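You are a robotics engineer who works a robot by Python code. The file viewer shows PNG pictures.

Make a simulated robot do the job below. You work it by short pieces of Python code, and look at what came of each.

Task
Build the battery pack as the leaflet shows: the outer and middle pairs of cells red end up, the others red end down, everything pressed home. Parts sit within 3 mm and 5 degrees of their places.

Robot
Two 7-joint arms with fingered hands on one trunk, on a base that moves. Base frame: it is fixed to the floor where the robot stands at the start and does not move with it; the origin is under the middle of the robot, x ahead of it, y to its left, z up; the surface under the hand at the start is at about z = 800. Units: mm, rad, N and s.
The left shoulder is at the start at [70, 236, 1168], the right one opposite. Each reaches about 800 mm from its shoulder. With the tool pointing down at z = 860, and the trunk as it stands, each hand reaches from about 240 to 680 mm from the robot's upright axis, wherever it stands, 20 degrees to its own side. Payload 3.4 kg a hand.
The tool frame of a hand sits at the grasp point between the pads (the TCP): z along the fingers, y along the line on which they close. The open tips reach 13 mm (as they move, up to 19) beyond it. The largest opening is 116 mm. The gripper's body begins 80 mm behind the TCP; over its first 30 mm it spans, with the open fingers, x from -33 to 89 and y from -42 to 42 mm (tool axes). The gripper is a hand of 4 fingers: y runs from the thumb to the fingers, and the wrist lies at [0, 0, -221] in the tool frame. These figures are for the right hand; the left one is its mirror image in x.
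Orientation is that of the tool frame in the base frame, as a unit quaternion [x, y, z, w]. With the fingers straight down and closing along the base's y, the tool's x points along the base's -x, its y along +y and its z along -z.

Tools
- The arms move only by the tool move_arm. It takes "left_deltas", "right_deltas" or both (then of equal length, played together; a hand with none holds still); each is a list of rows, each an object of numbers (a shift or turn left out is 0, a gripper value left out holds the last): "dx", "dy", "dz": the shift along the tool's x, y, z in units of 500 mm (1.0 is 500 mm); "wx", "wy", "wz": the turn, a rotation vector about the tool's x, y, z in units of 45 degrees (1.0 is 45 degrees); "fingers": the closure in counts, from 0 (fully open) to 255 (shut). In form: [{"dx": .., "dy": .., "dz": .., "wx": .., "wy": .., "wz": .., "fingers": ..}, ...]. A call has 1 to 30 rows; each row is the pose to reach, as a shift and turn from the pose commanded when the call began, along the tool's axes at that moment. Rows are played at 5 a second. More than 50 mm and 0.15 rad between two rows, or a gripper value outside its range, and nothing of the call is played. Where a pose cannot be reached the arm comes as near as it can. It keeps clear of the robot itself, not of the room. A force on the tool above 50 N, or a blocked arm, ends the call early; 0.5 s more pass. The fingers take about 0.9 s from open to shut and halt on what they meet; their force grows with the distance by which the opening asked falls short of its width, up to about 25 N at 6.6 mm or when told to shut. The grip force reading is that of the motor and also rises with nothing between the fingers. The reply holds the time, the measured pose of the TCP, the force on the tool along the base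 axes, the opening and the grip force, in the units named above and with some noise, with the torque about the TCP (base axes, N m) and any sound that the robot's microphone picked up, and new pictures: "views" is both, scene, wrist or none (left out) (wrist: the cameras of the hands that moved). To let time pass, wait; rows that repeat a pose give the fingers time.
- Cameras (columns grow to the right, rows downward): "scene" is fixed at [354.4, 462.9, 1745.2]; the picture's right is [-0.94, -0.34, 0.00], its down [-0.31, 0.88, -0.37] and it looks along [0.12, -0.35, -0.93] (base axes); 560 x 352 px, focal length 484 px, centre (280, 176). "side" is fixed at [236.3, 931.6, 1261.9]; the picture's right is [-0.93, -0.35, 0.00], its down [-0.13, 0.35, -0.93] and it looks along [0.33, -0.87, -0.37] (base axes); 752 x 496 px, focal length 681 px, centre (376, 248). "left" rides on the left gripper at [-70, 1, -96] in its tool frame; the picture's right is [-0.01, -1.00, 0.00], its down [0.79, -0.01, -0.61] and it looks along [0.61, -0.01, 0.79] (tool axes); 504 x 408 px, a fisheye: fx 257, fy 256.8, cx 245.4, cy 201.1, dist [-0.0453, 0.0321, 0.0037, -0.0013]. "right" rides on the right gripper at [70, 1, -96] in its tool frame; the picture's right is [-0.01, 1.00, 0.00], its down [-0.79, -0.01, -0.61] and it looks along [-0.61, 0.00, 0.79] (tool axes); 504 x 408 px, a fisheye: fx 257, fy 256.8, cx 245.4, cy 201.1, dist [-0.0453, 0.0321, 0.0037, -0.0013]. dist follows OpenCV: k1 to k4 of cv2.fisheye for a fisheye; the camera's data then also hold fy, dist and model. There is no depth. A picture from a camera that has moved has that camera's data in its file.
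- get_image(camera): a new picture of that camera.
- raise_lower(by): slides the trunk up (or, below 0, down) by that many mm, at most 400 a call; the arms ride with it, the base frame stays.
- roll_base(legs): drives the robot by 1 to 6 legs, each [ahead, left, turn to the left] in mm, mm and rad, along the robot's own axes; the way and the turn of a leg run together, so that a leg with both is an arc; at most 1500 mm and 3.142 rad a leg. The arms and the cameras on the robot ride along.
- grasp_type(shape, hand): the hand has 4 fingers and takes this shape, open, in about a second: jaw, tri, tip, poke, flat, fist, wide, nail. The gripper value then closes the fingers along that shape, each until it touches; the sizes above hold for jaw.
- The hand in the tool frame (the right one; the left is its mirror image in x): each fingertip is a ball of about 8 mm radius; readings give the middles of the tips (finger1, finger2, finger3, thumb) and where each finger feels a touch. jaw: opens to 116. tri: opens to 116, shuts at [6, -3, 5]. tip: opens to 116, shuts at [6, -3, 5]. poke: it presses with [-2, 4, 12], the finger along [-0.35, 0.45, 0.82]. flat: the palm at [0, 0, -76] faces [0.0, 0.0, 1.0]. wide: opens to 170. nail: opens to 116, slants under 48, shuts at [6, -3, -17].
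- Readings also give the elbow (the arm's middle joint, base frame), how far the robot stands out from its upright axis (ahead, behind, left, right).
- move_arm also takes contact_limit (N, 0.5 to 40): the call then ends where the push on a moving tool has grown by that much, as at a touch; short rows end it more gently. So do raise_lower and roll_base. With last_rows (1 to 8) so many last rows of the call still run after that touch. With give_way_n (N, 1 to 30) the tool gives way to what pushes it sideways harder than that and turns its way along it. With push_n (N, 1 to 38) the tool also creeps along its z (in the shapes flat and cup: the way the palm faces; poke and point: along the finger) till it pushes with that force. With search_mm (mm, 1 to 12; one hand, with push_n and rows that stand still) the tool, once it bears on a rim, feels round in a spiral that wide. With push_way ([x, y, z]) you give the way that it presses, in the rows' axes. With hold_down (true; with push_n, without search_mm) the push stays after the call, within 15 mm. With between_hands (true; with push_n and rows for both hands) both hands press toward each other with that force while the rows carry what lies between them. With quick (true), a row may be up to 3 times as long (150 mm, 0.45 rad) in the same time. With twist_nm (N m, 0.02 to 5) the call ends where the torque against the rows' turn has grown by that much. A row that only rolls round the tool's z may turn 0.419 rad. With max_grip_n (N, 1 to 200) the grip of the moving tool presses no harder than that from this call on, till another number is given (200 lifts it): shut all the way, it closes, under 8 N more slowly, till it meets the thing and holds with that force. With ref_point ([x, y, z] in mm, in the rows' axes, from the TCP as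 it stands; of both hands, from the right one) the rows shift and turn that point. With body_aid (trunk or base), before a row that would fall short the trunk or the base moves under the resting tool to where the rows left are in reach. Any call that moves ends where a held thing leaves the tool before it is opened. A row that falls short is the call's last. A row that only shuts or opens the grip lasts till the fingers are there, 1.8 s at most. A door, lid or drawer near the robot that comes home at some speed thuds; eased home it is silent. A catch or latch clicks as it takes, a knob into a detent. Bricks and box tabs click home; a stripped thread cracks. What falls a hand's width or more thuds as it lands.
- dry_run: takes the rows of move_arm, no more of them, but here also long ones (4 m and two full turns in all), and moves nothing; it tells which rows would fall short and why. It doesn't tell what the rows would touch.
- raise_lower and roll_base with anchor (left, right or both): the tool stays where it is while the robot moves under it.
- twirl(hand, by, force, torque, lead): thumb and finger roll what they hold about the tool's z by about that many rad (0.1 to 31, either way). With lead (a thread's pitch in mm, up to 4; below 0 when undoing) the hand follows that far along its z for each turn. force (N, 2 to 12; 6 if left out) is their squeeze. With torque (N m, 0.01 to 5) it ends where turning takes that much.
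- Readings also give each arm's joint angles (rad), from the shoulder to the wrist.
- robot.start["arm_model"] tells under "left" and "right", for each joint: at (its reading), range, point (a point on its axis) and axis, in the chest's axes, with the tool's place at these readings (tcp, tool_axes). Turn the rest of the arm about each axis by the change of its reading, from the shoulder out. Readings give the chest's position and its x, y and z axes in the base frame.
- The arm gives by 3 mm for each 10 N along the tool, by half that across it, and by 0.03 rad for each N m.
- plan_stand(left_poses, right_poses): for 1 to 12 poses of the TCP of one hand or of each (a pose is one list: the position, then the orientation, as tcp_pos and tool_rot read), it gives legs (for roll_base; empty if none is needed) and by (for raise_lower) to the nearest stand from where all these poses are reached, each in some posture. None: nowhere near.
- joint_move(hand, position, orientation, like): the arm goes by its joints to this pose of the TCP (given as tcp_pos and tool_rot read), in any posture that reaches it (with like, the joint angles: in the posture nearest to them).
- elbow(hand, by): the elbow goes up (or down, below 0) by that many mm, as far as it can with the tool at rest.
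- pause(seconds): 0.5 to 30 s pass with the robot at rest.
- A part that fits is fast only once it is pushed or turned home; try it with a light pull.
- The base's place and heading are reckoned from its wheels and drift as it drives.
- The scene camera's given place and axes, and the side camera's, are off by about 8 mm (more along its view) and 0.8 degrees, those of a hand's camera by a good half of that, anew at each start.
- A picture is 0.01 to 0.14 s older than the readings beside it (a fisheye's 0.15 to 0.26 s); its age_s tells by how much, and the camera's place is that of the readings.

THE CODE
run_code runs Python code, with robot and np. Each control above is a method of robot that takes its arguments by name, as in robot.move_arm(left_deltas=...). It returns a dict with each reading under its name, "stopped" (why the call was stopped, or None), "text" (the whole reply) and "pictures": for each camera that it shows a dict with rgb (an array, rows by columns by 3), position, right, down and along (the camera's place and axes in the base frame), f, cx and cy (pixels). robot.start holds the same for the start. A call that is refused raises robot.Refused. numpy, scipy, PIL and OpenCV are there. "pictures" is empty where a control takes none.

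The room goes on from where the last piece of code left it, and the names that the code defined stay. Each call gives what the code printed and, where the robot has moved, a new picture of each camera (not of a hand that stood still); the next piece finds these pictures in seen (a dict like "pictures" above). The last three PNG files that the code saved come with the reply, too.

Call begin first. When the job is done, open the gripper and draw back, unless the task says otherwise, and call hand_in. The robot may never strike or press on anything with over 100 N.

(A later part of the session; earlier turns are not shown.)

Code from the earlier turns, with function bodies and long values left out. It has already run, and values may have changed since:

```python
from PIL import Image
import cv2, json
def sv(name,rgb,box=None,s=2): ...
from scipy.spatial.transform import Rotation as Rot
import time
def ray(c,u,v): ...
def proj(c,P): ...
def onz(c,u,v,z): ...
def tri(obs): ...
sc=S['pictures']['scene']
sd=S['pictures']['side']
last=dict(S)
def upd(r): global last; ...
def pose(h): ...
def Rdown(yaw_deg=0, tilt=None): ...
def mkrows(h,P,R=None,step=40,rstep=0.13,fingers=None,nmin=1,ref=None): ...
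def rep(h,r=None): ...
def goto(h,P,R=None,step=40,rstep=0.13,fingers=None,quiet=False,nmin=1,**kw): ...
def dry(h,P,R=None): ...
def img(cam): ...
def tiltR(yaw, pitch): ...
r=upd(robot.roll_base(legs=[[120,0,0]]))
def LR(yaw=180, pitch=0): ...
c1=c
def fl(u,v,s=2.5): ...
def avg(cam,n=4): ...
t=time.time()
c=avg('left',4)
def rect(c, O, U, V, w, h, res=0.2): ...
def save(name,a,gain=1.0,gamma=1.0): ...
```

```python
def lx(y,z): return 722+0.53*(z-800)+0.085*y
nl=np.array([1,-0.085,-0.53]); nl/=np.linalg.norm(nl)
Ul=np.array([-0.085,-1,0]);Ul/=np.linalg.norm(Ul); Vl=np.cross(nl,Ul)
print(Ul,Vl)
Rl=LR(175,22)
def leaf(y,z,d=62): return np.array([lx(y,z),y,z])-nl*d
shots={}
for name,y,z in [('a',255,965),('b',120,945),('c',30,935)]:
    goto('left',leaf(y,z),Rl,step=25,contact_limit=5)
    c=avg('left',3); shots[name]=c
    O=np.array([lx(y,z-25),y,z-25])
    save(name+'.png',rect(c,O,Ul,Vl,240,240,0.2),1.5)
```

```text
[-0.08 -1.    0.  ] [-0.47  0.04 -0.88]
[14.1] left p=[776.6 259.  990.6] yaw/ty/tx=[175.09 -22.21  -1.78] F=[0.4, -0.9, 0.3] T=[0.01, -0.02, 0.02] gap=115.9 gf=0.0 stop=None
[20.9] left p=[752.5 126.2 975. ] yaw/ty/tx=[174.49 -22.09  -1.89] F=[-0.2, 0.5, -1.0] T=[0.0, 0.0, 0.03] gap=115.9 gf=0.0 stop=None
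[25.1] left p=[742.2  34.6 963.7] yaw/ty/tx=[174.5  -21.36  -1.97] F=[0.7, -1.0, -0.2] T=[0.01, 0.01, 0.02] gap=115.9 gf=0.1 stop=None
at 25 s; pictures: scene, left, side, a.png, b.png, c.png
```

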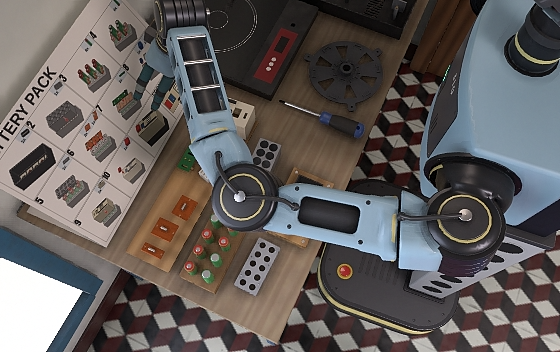

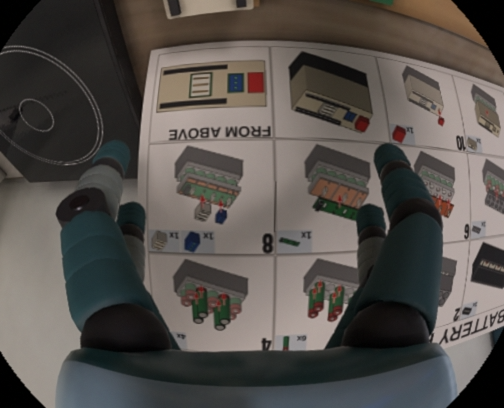

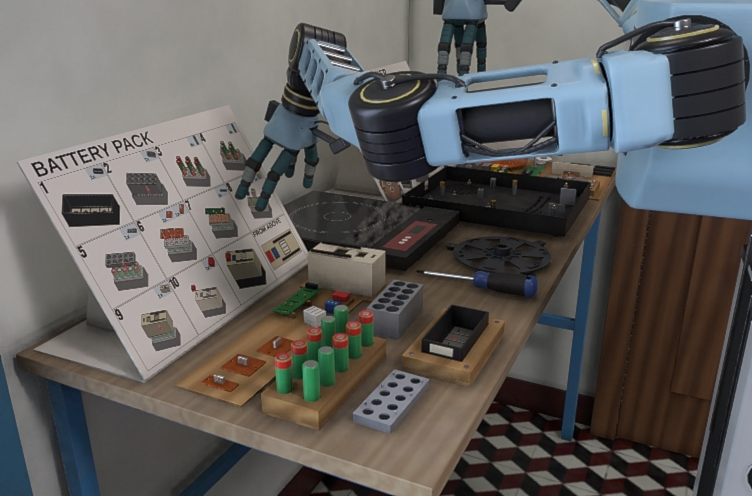

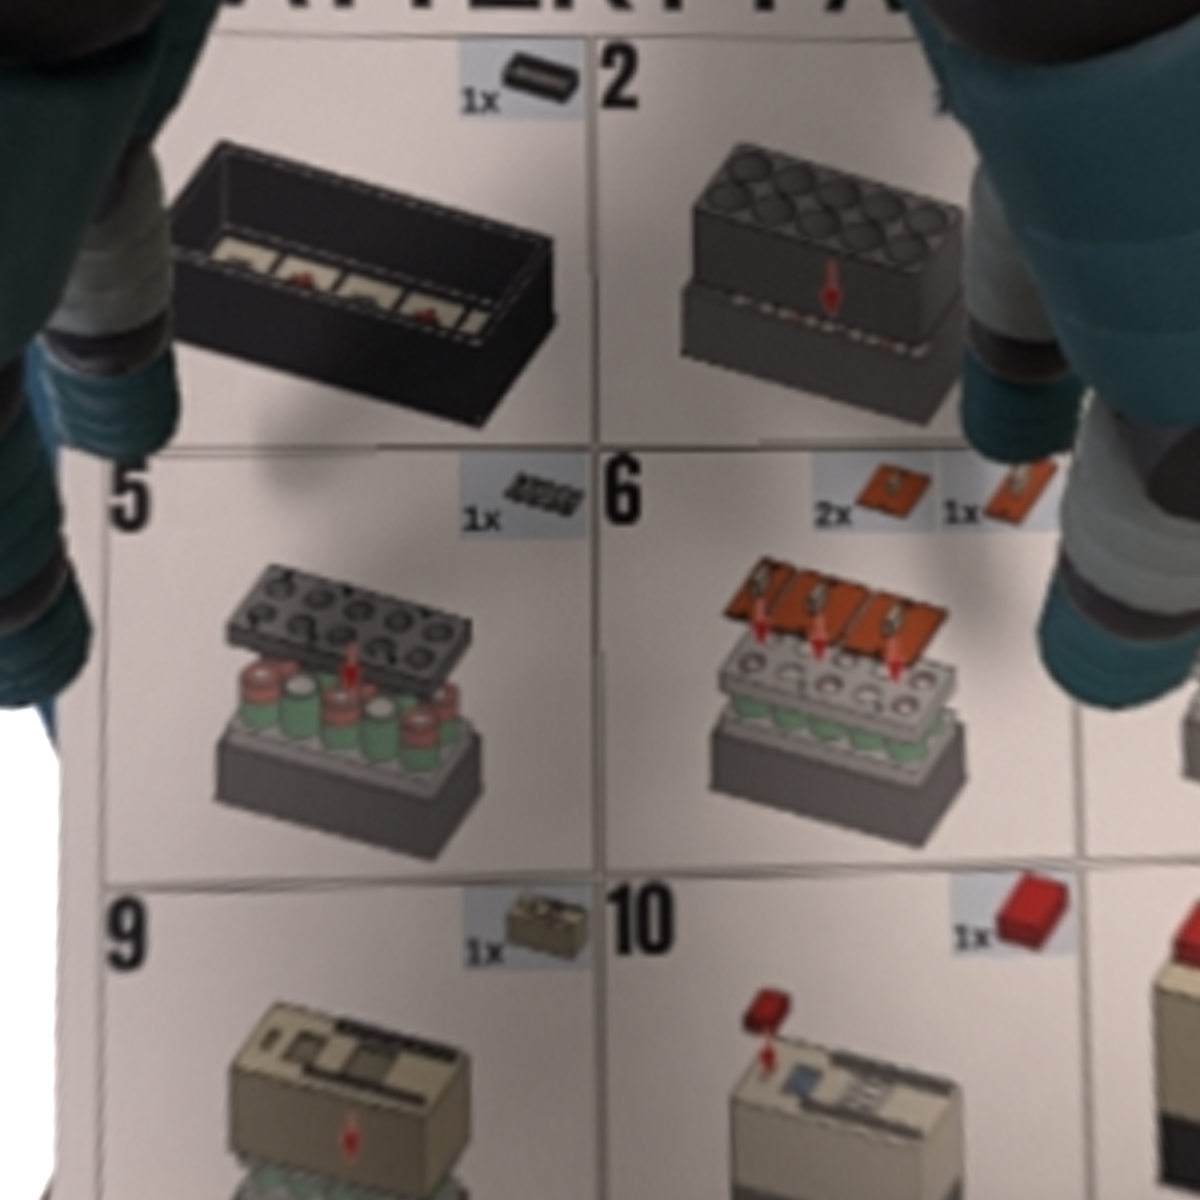

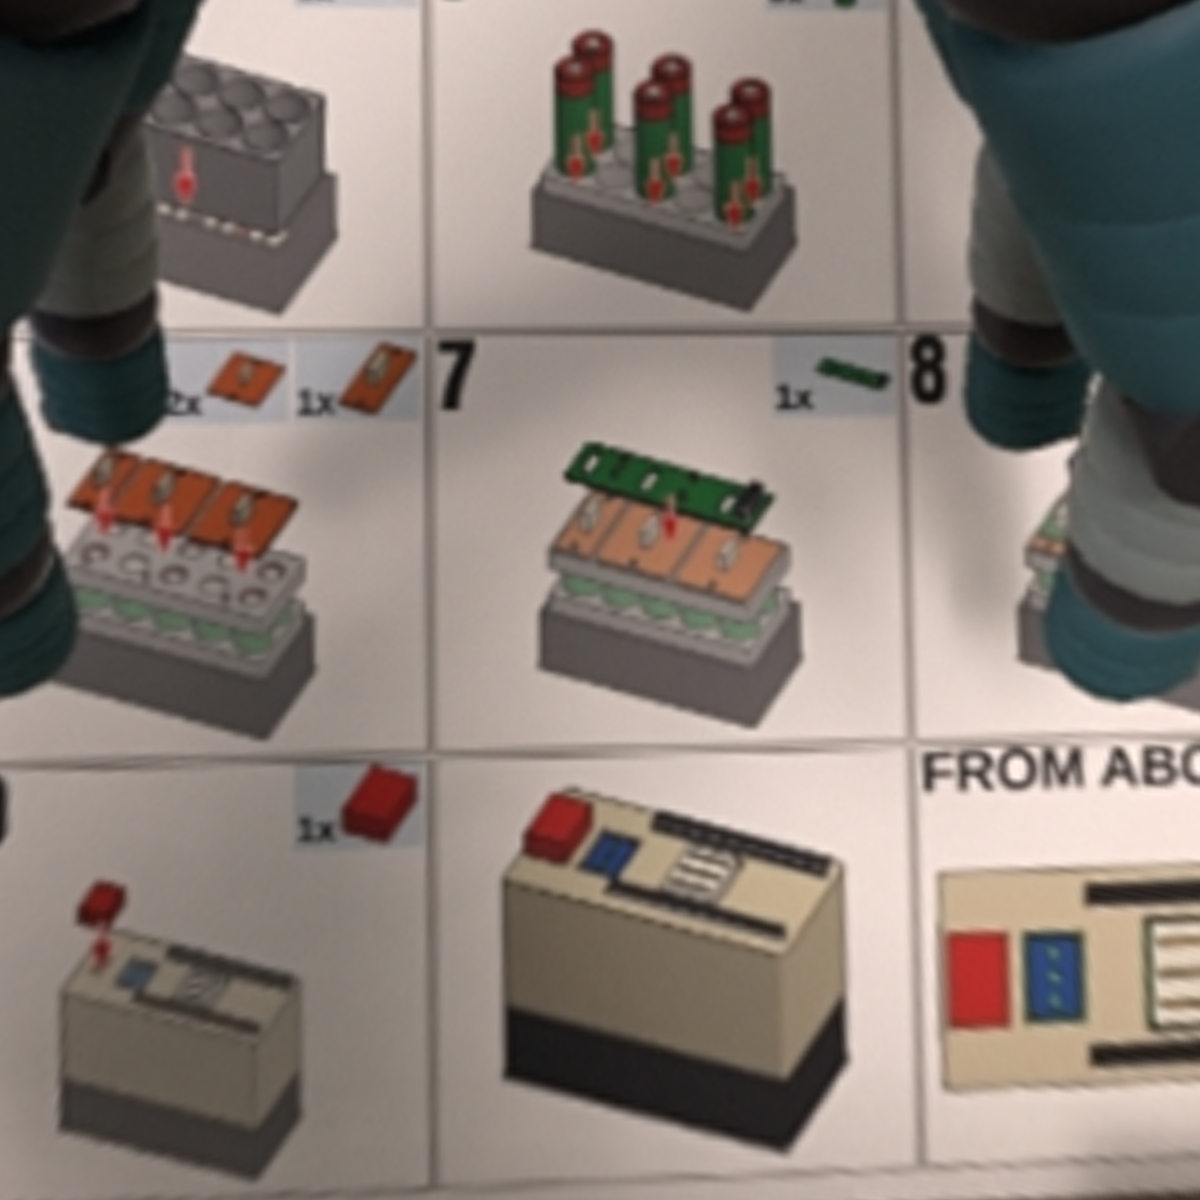

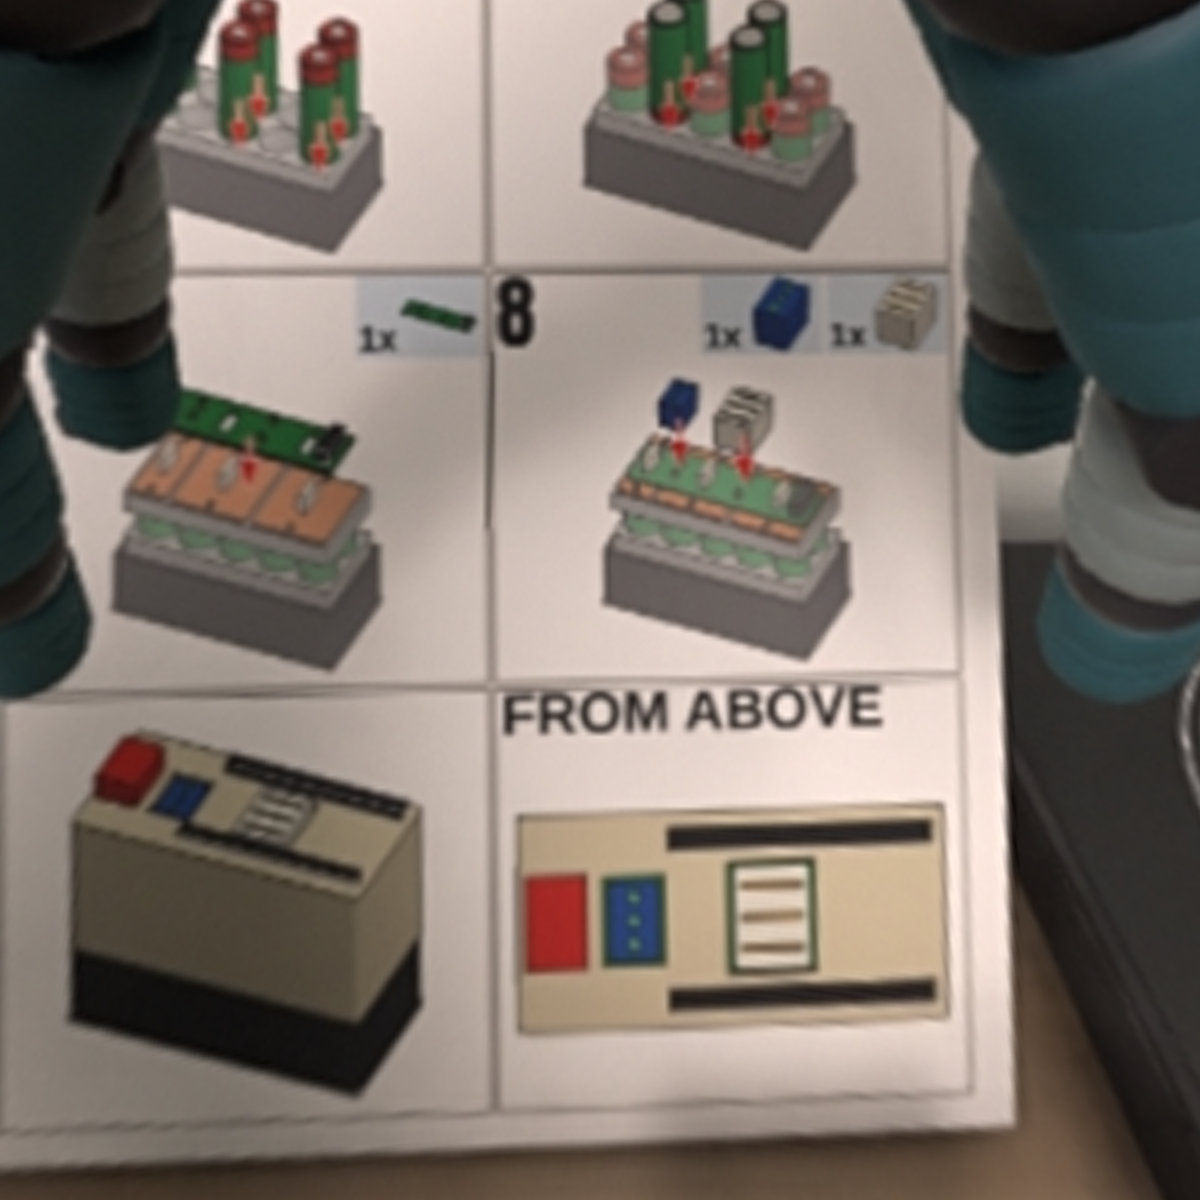

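```python
views=[]
def snap(h='left',n=1,tag=''):
    c=avg(h,n) if n>1 else dict(img(h))
    c['tcp'],c['R']=pose(h); c['hand']=h; c['tag']=tag
    views.append(c); return c
EX=np.array([1,0,0.]);EY=np.array([0,1,0.]);EZ=np.array([0,0,1.])
def top(c,x,y,z,w,h,res=0.2):
    # top view: right = -Y, down = -X
    return rect(c,[x,y,z],-EY,-EX,w,h,res)
goto('left',[690,60,990],LR(180,10))
goto('left',[670,60,930],LR(180,-10))
c=snap(n=2,tag='cover'); save('a.png',top(c,650,90,812,260,200,0.2),1.3)
goto('left',[680,200,900],LR(180,-10))
c=snap(n=2,tag='mid'); save('b.png',top(c,650,170,808,220,160,0.17),1.3)
goto('left',[690,300,900],LR(180,-10))
c=snap(n=2,tag='bars'); save('c.png',top(c,650,295,804,200,140,0.16),1.3)
```

```text
[26.1] left p=[692.5  62.5 992. ] yaw/ty/tx=[-179.92  -10.33   -0.34] F=[0.5, 0.0, -0.5] T=[-0.02, 0.01, -0.03] gap=115.9 gf=0.0 stop=None
[27.3] left p=[669.6  56.  928.4] yaw/ty/tx=[-179.87   10.33   -0.13] F=[0.5, 0.0, 0.8] T=[0.01, -0.02, -0.01] gap=115.9 gf=0.0 stop=None
[28.7] left p=[677.8 202.  901.9] yaw/ty/tx=[179.63   9.64   0.26] F=[-0.7, 0.2, -0.5] T=[-0.02, -0.02, 0.0] gap=115.9 gf=0.0 stop=None
[30.3] left p=[689.9 299.5 899.9] yaw/ty/tx=[-179.77   10.33   -0.02] F=[-0.4, 0.7, 0.6] T=[0.04, 0.01, -0.03] gap=115.9 gf=0.0 stop=None
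at 30 s; pictures: scene, left, side, a.png, b.png, c.png
```

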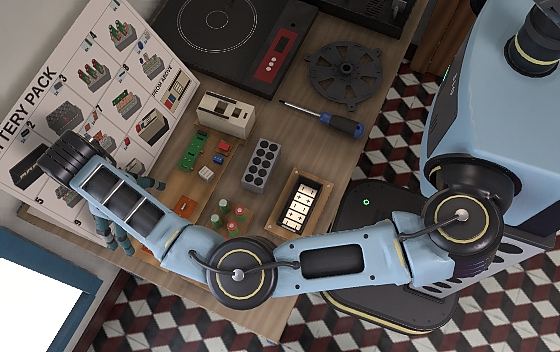

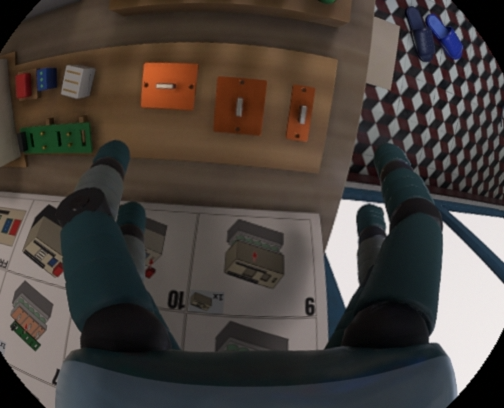

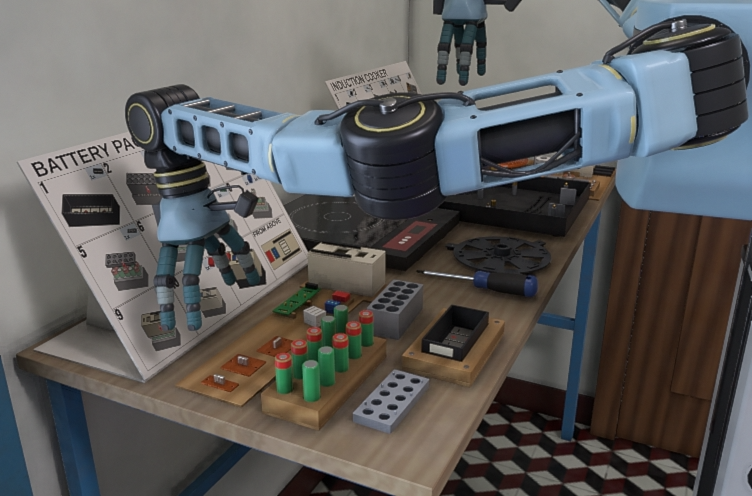

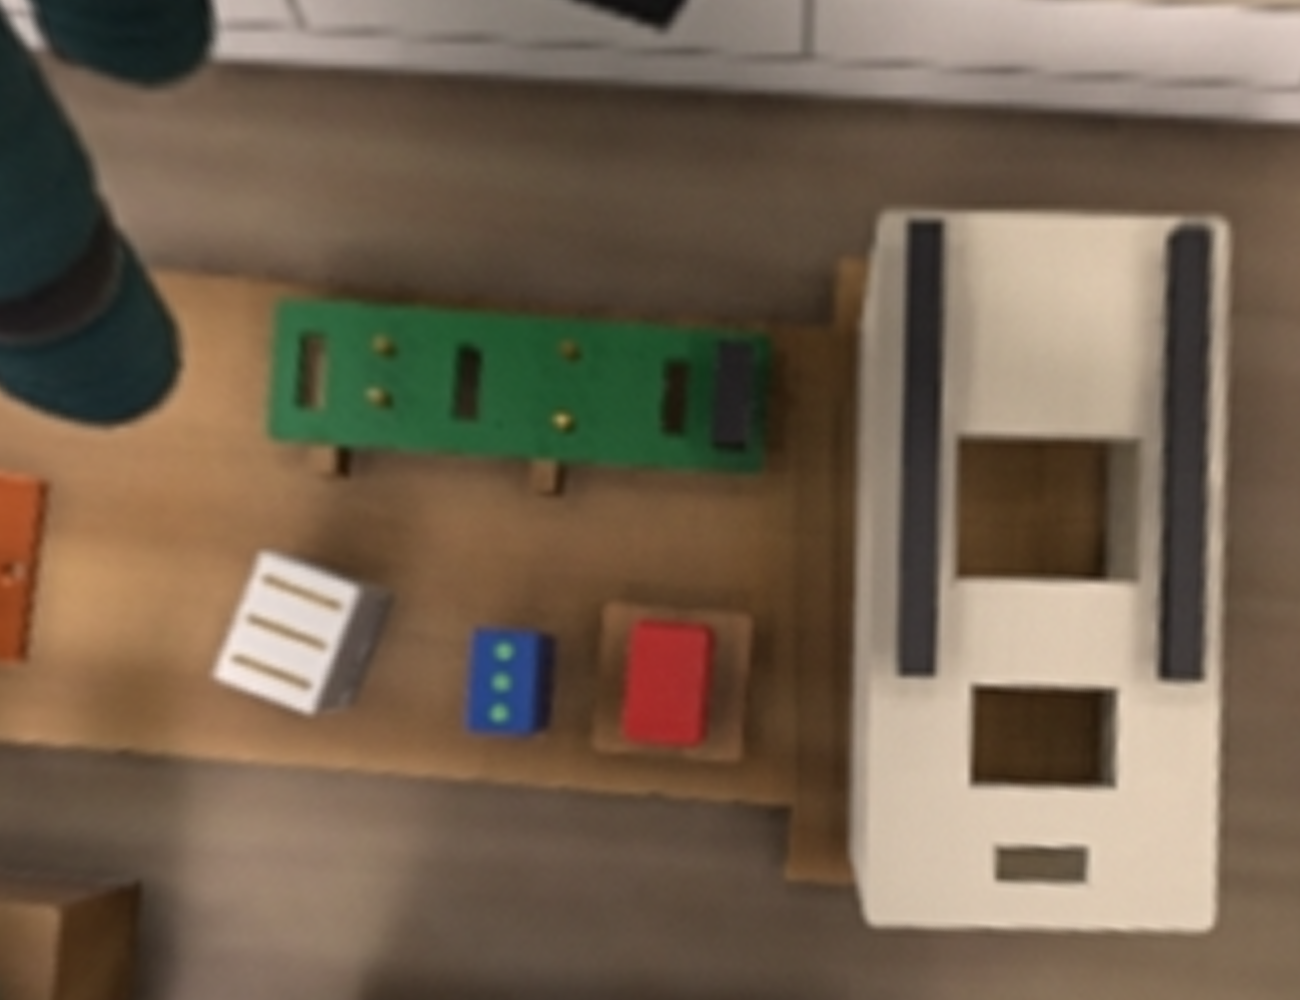

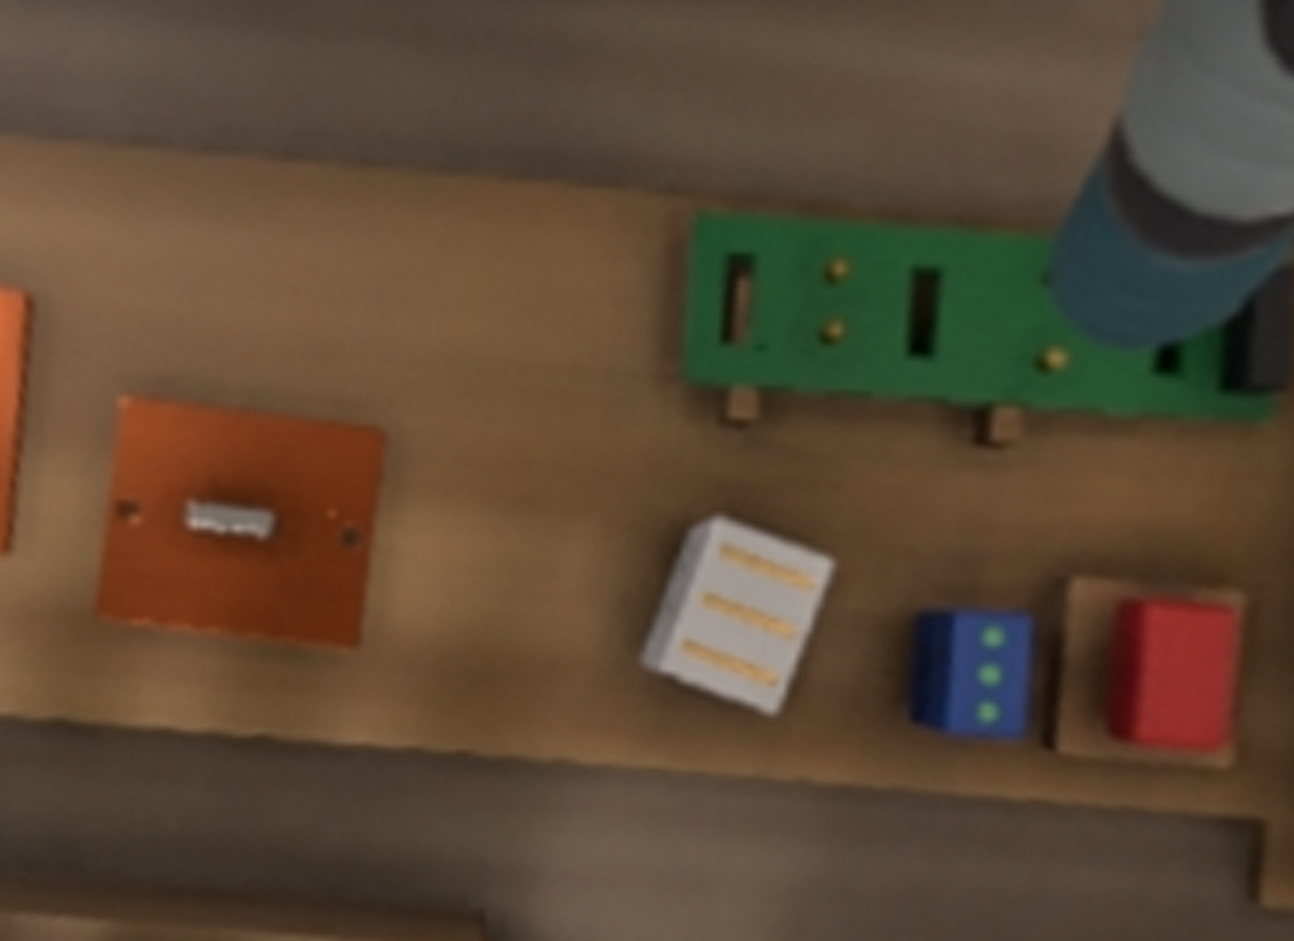

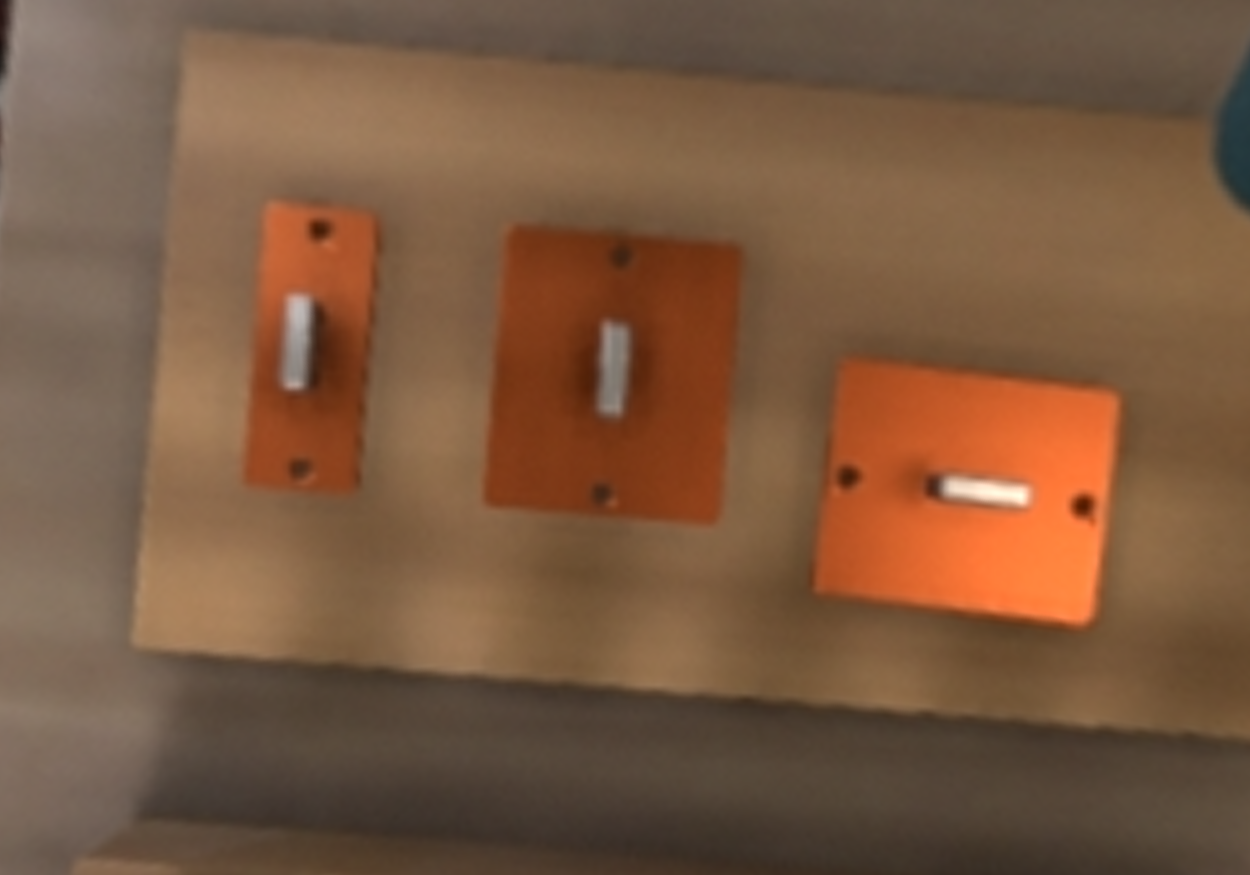

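```python
for i in range(4):
    upd(robot.pause(seconds=0.5)); rep('left')
print(last['text'])
goto('left',[640,300,960],LR(180,-10))
goto('left',[570,290,940],LR(180,-10)); upd(robot.pause(seconds=0.5)); rep('left')
c=snap(n=1,tag='cells'); save('a.png',top(c,545,290,868,200,140,0.16),1.3)
goto('left',[490,310,920],LR(180,-10)); upd(robot.pause(seconds=0.5)); rep('left')
c=snap(n=2,tag='upper'); save('b.png',top(c,440,315,812,160,110,0.13),1.3)
goto('left',[470,165,920],LR(180,-10)); upd(robot.pause(seconds=0.5)); rep('left')
c=snap(n=2,tag='shell'); save('c.png',top(c,450,145,840,200,200,0.17),1.3)
```

```text
[30.8] left p=[690.  299.2 899.7] yaw/ty/tx=[-179.77   10.33   -0.02] F=[0.5, 0.2, 0.8] T=[-0.03, 0.0, 0.0] gap=115.9 gf=0.1 stop=None
[31.3] left p=[691.7 298.6 900.3] yaw/ty/tx=[-179.77   10.33   -0.02] F=[-0.7, -0.3, 1.0] T=[0.0, 0.03, 0.02] gap=115.9 gf=0.1 stop=None
[31.8] left p=[691.6 298.6 900.3] yaw/ty/tx=[-179.77   10.33   -0.02] F=[-0.3, 0.2, 0.1] T=[-0.01, 0.0, 0.01] gap=115.9 gf=0.1 stop=None
[32.4] left p=[691.7 298.6 900.3] yaw/ty/tx=[-179.77   10.33   -0.02] F=[-0.7, -0.3, -0.5] T=[0.0, 0.0, -0.03] gap=115.9 gf=0.1 stop=None
clock: 32.4
left_tcp_pos: [691.7, 298.6, 900.3]
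left_tool_rot: [0.996, 0.002, -0.09, 0.0]
left_ft_force: [-0.7, -0.3, -0.5]
left_mean force: [0.01, 0.07, 0.15]
left_torque: [0.0, 0.0, -0.03]
left_finger_gap: 115.9
left_finger_force: 0.1
left_shape: jaw
left_fingertips: [[-18.4, 65.9, 5.6], [19.0, 65.5, 4.8], [19.9, -66.2, 4.5], [-19.5, -65.9, 4.8]]
left_joint angles: [1.299, 0.565, -1.178, 0.915, -1.848, 1.789, 1.876]
left_elbow: [429.4, 359.3, 1115.5]
right_tcp_pos: [517.8, -221.6, 1115.9]
right_tool_rot: [0.0, 1.0, 0.0, -0.001]
right_ft_force: [-0.1, -0.1, 0.9]
right_mean force: [0.06, 0.11, 0.06]
right_torque: [-0.05, -0.01, 0.04]
right_finger_gap: 115.9
right_finger_force: 0.1
right_shape: jaw
right_fingertips: [[18.7, 66.2, 4.7], [-19.0, 66.3, 5.6], [-18.9, -66.5, 4.8], [18.9, -66.1, 5.3]]
right_joint angles: [2.367, 0.991, -1.934, 1.981, -1.065, 1.698, 2.515]
right_elbow: [317.0, -449.7, 1285.6]
trunk travel left (down, up): [-675.0, 265.0]
robot x, y, heading: [117.5, 0.7, 0.002]
stands out: [661.0, 263.0, 429.0, 521.0]
chest position: [124.1, 0.1, 1169.5]
chest axes: [[1.0, 0.0014, -0.003], [-0.0014, 1.0, 0.0001], [0.003, -0.0001, 1.0]]
[33.3] left p=[637.8 300.4 955.9] yaw/ty/tx=[179.78   9.52  -0.1 ] F=[-0.1, 0.0, -0.1] T=[-0.04, 0.01, 0.0] gap=115.9 gf=0.1 stop=None
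[34.3] left p=[566.5 289.8 942.9] yaw/ty/tx=[-179.66   10.1     0.09] F=[0.5, -0.4, -0.3] T=[-0.02, 0.02, -0.01] gap=115.9 gf=0.1 stop=None
[34.8] left p=[566.  289.9 943. ] yaw/ty/tx=[-179.55   10.44    0.07] F=[0.7, -0.2, -0.2] T=[-0.01, -0.03, 0.03] gap=115.9 gf=0.0 stop=None
[36.0] left p=[492.3 308.7 919.4] yaw/ty/tx=[179.56   9.64  -0.19] F=[-0.5, 0.1, 0.0] T=[-0.01, 0.02, 0.07] gap=115.9 gf=0.1 stop=None
[36.5] left p=[492.1 308.9 919.4] yaw/ty/tx=[179.66   9.87  -0.09] F=[0.0, -0.2, 0.1] T=[-0.02, -0.01, 0.02] gap=115.9 gf=0.1 stop=None
[38.1] left p=[473.7 167.3 917.8] yaw/ty/tx=[-179.78    9.87    0.1 ] F=[0.2, 0.2, -0.2] T=[-0.04, 0.0, 0.01] gap=115.9 gf=0.0 stop=None
[38.6] left p=[473.9 167.3 917.8] yaw/ty/tx=[-179.77    9.87   -0.02] F=[0.2, -0.2, -0.6] T=[-0.03, -0.03, 0.0] gap=115.9 gf=0.0 stop=None
at 39 s; pictures: scene, left, side, a.png, b.png, c.png
```

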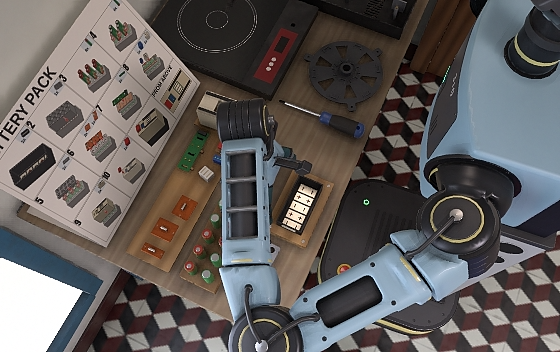

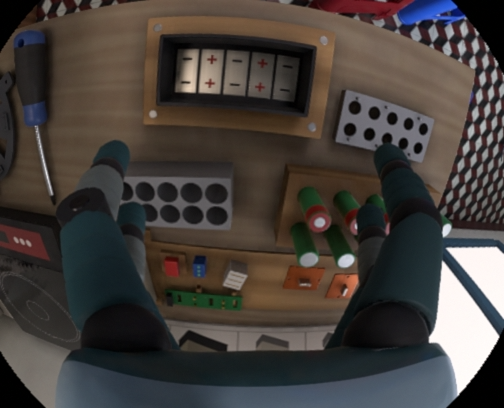

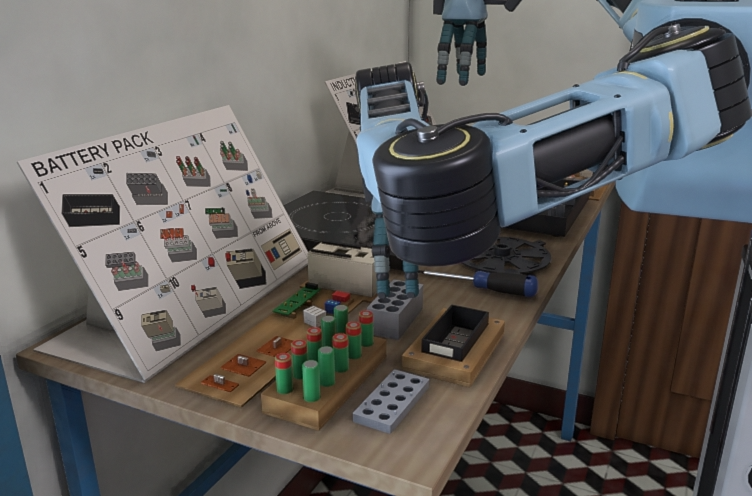

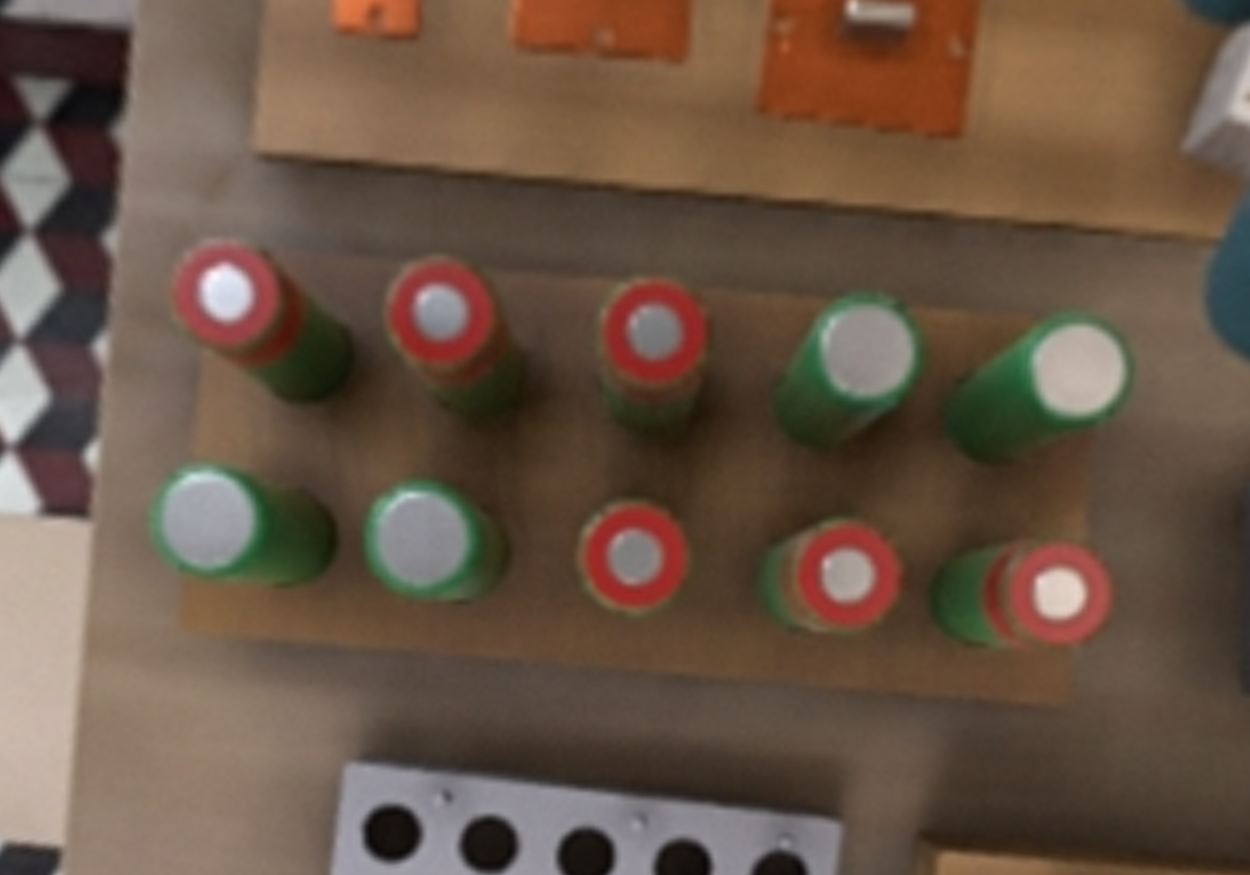

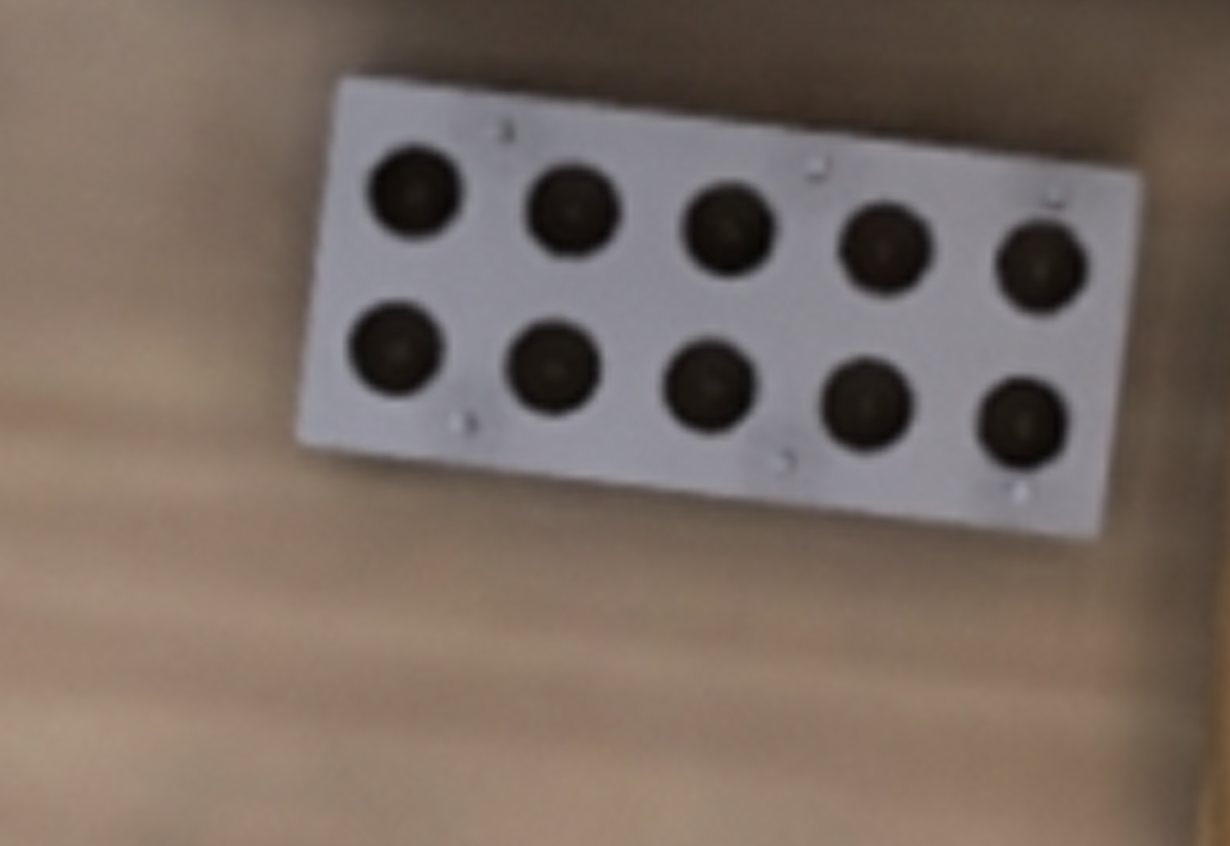

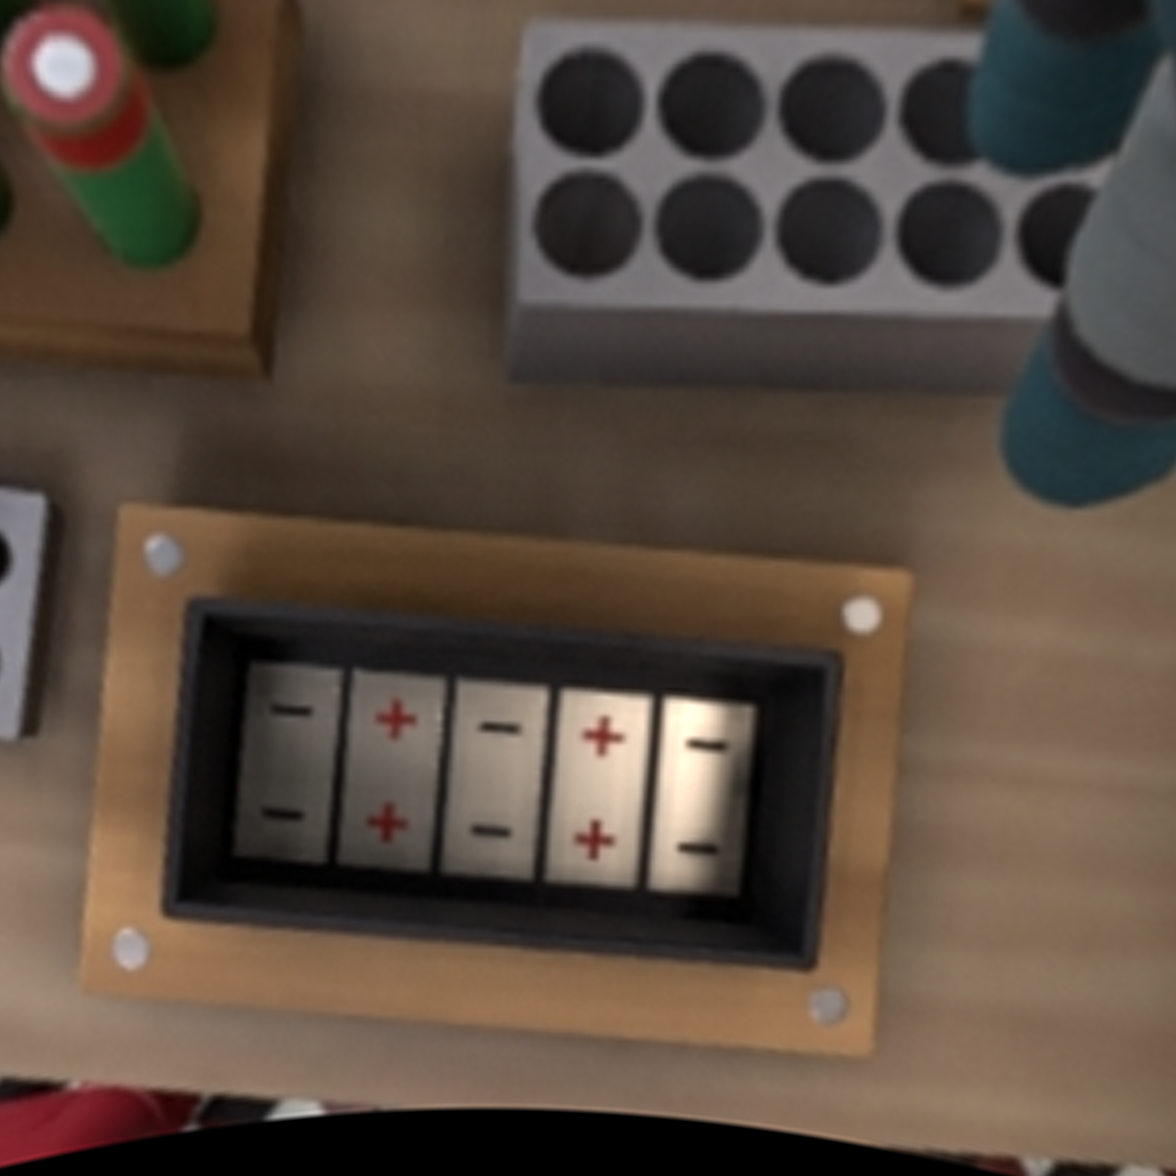

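```python
def settle(t=1.0): return upd(robot.pause(seconds=t))
def go(h,P,R=None,fix=1,tol=0.4,quiet=True,**kw):
    # move, settle and correct
    r=goto(h,P,R,quiet=True,**kw)
    if r['stopped']: return r
    kw.pop('fingers',None)
    settle(0.5)
    for i in range(fix):
        p,Rm=pose(h)
        er=0 if R is None else (Rm.inv()*R).magnitude()
        if np.linalg.norm(p-np.asarray(P))<tol and er<0.003: break
        r=goto(h,P,R,quiet=True,nmin=2,**{k:v for k,v in kw.items() if k in('contact_limit',)}); 
        if r['stopped']: return r
        settle(0.5)
    if not quiet: rep(h)
    return last
cal=[]
for P,yaw,pit in [([470,250,930],180,-5),([440,250,930],210,0),([450,270,925],135,-10),([430,260,925],90,0),([430,140,925],90,-10),([430,230,925],45,0),([400,250,930],0,-5),([410,200,930],-45,0),([430,260,930],-80,-5)]:
    R=LR(yaw,pit)
    d=robot.dry_run(left_deltas=mkrows('left',P,R,100,0.4))
    if 'every row' not in d['text']: print(yaw,d['text']); continue
    goto('left',P,R,quiet=True); settle(1.5); rep('left')
    cal.append(snap(tag='cal'))
print(last['left_joint angles'])
m=np.vstack([np.hstack([np.asarray(c['rgb']) for c in (cal+cal)[i:i+3]]) for i in (0,3,6)]); save('a.png',m)
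```

```text
[41.2] left p=[467.7 249.  932.3] yaw/ty/tx=[-179.99    5.39   -0.11] F=[-0.6, 0.0, 0.7] T=[0.02, 0.0, -0.01] gap=115.9 gf=0.1 stop=None
210 left hand would fall short: row 2 (row 2: joint 7 at its end (1 is at the shoulder); short by 7.0 mm and 0.122 rad; another posture of the arm reaches the last pose; with body_aid the robot looks for a place from which the rows are in reach)
left fingertips at the last pose, as now bent (base frame): [[458.0, 185.0, 925.0], [491.0, 204.0, 925.0], [426.0, 318.0, 925.0], [393.0, 299.0, 925.0]]
[44.6] left p=[451.8 271.  925.9] yaw/ty/tx=[134.58   6.82   7.22] F=[0.6, 0.2, 0.3] T=[-0.01, 0.04, -0.01] gap=115.9 gf=0.2 stop=None
[48.0] left p=[430.2 260.7 924.1] yaw/ty/tx=[89.84  0.   -0.  ] F=[0.4, 0.5, -0.8] T=[-0.01, 0.0, 0.0] gap=115.9 gf=0.0 stop=None
[51.6] left p=[429.7 138.2 922.6] yaw/ty/tx=[90.01 -0.16 10.07] F=[0.2, -0.9, 0.4] T=[0.03, 0.02, -0.02] gap=115.9 gf=0.0 stop=None
[55.2] left p=[429.7 231.5 928.3] yaw/ty/tx=[44.92  0.19  0.17] F=[0.2, 0.2, 0.3] T=[0.01, -0.01, 0.02] gap=115.9 gf=0.0 stop=None
0 left hand would fall short: row 1, 2 (row 1: joint 4 at its end (1 is at the shoulder); short by 13.0 mm and 0.279 rad; the last pose is in reach with the trunk moved by -150.0 mm; with body_aid the robot looks for a place from which the rows are in reach)
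left fingertips at the last pose, as now bent (base frame): [[420.0, 316.0, 925.0], [382.0, 316.0, 922.0], [382.0, 184.0, 922.0], [420.0, 184.0, 925.0]]
-45 left hand would fall short: row 2, 3, 4 (row 2: joint 4 at its end (1 is at the shoulder); short by 5.0 mm and 0.14 rad; the last pose is in reach with the trunk moved by -100.0 mm; with body_aid the robot looks for a place from which the rows are in reach)
left fingertips at the last pose, as now bent (base frame): [[471.0, 233.0, 924.0], [444.0, 260.0, 924.0], [351.0, 167.0, 924.0], [378.0, 140.0, 924.0]]
[60.6] left p=[431.1 260.2 929.2] yaw/ty/tx=[-79.89  -1.02  -5.04] F=[0.1, 0.4, 0.0] T=[0.03, -0.02, -0.02] gap=115.9 gf=0.1 stop=None
[1.239, 1.548, -1.295, 2.496, -1.585, 1.459, -2.023]
at 61 s; pictures: scene, left, side, a.png
```

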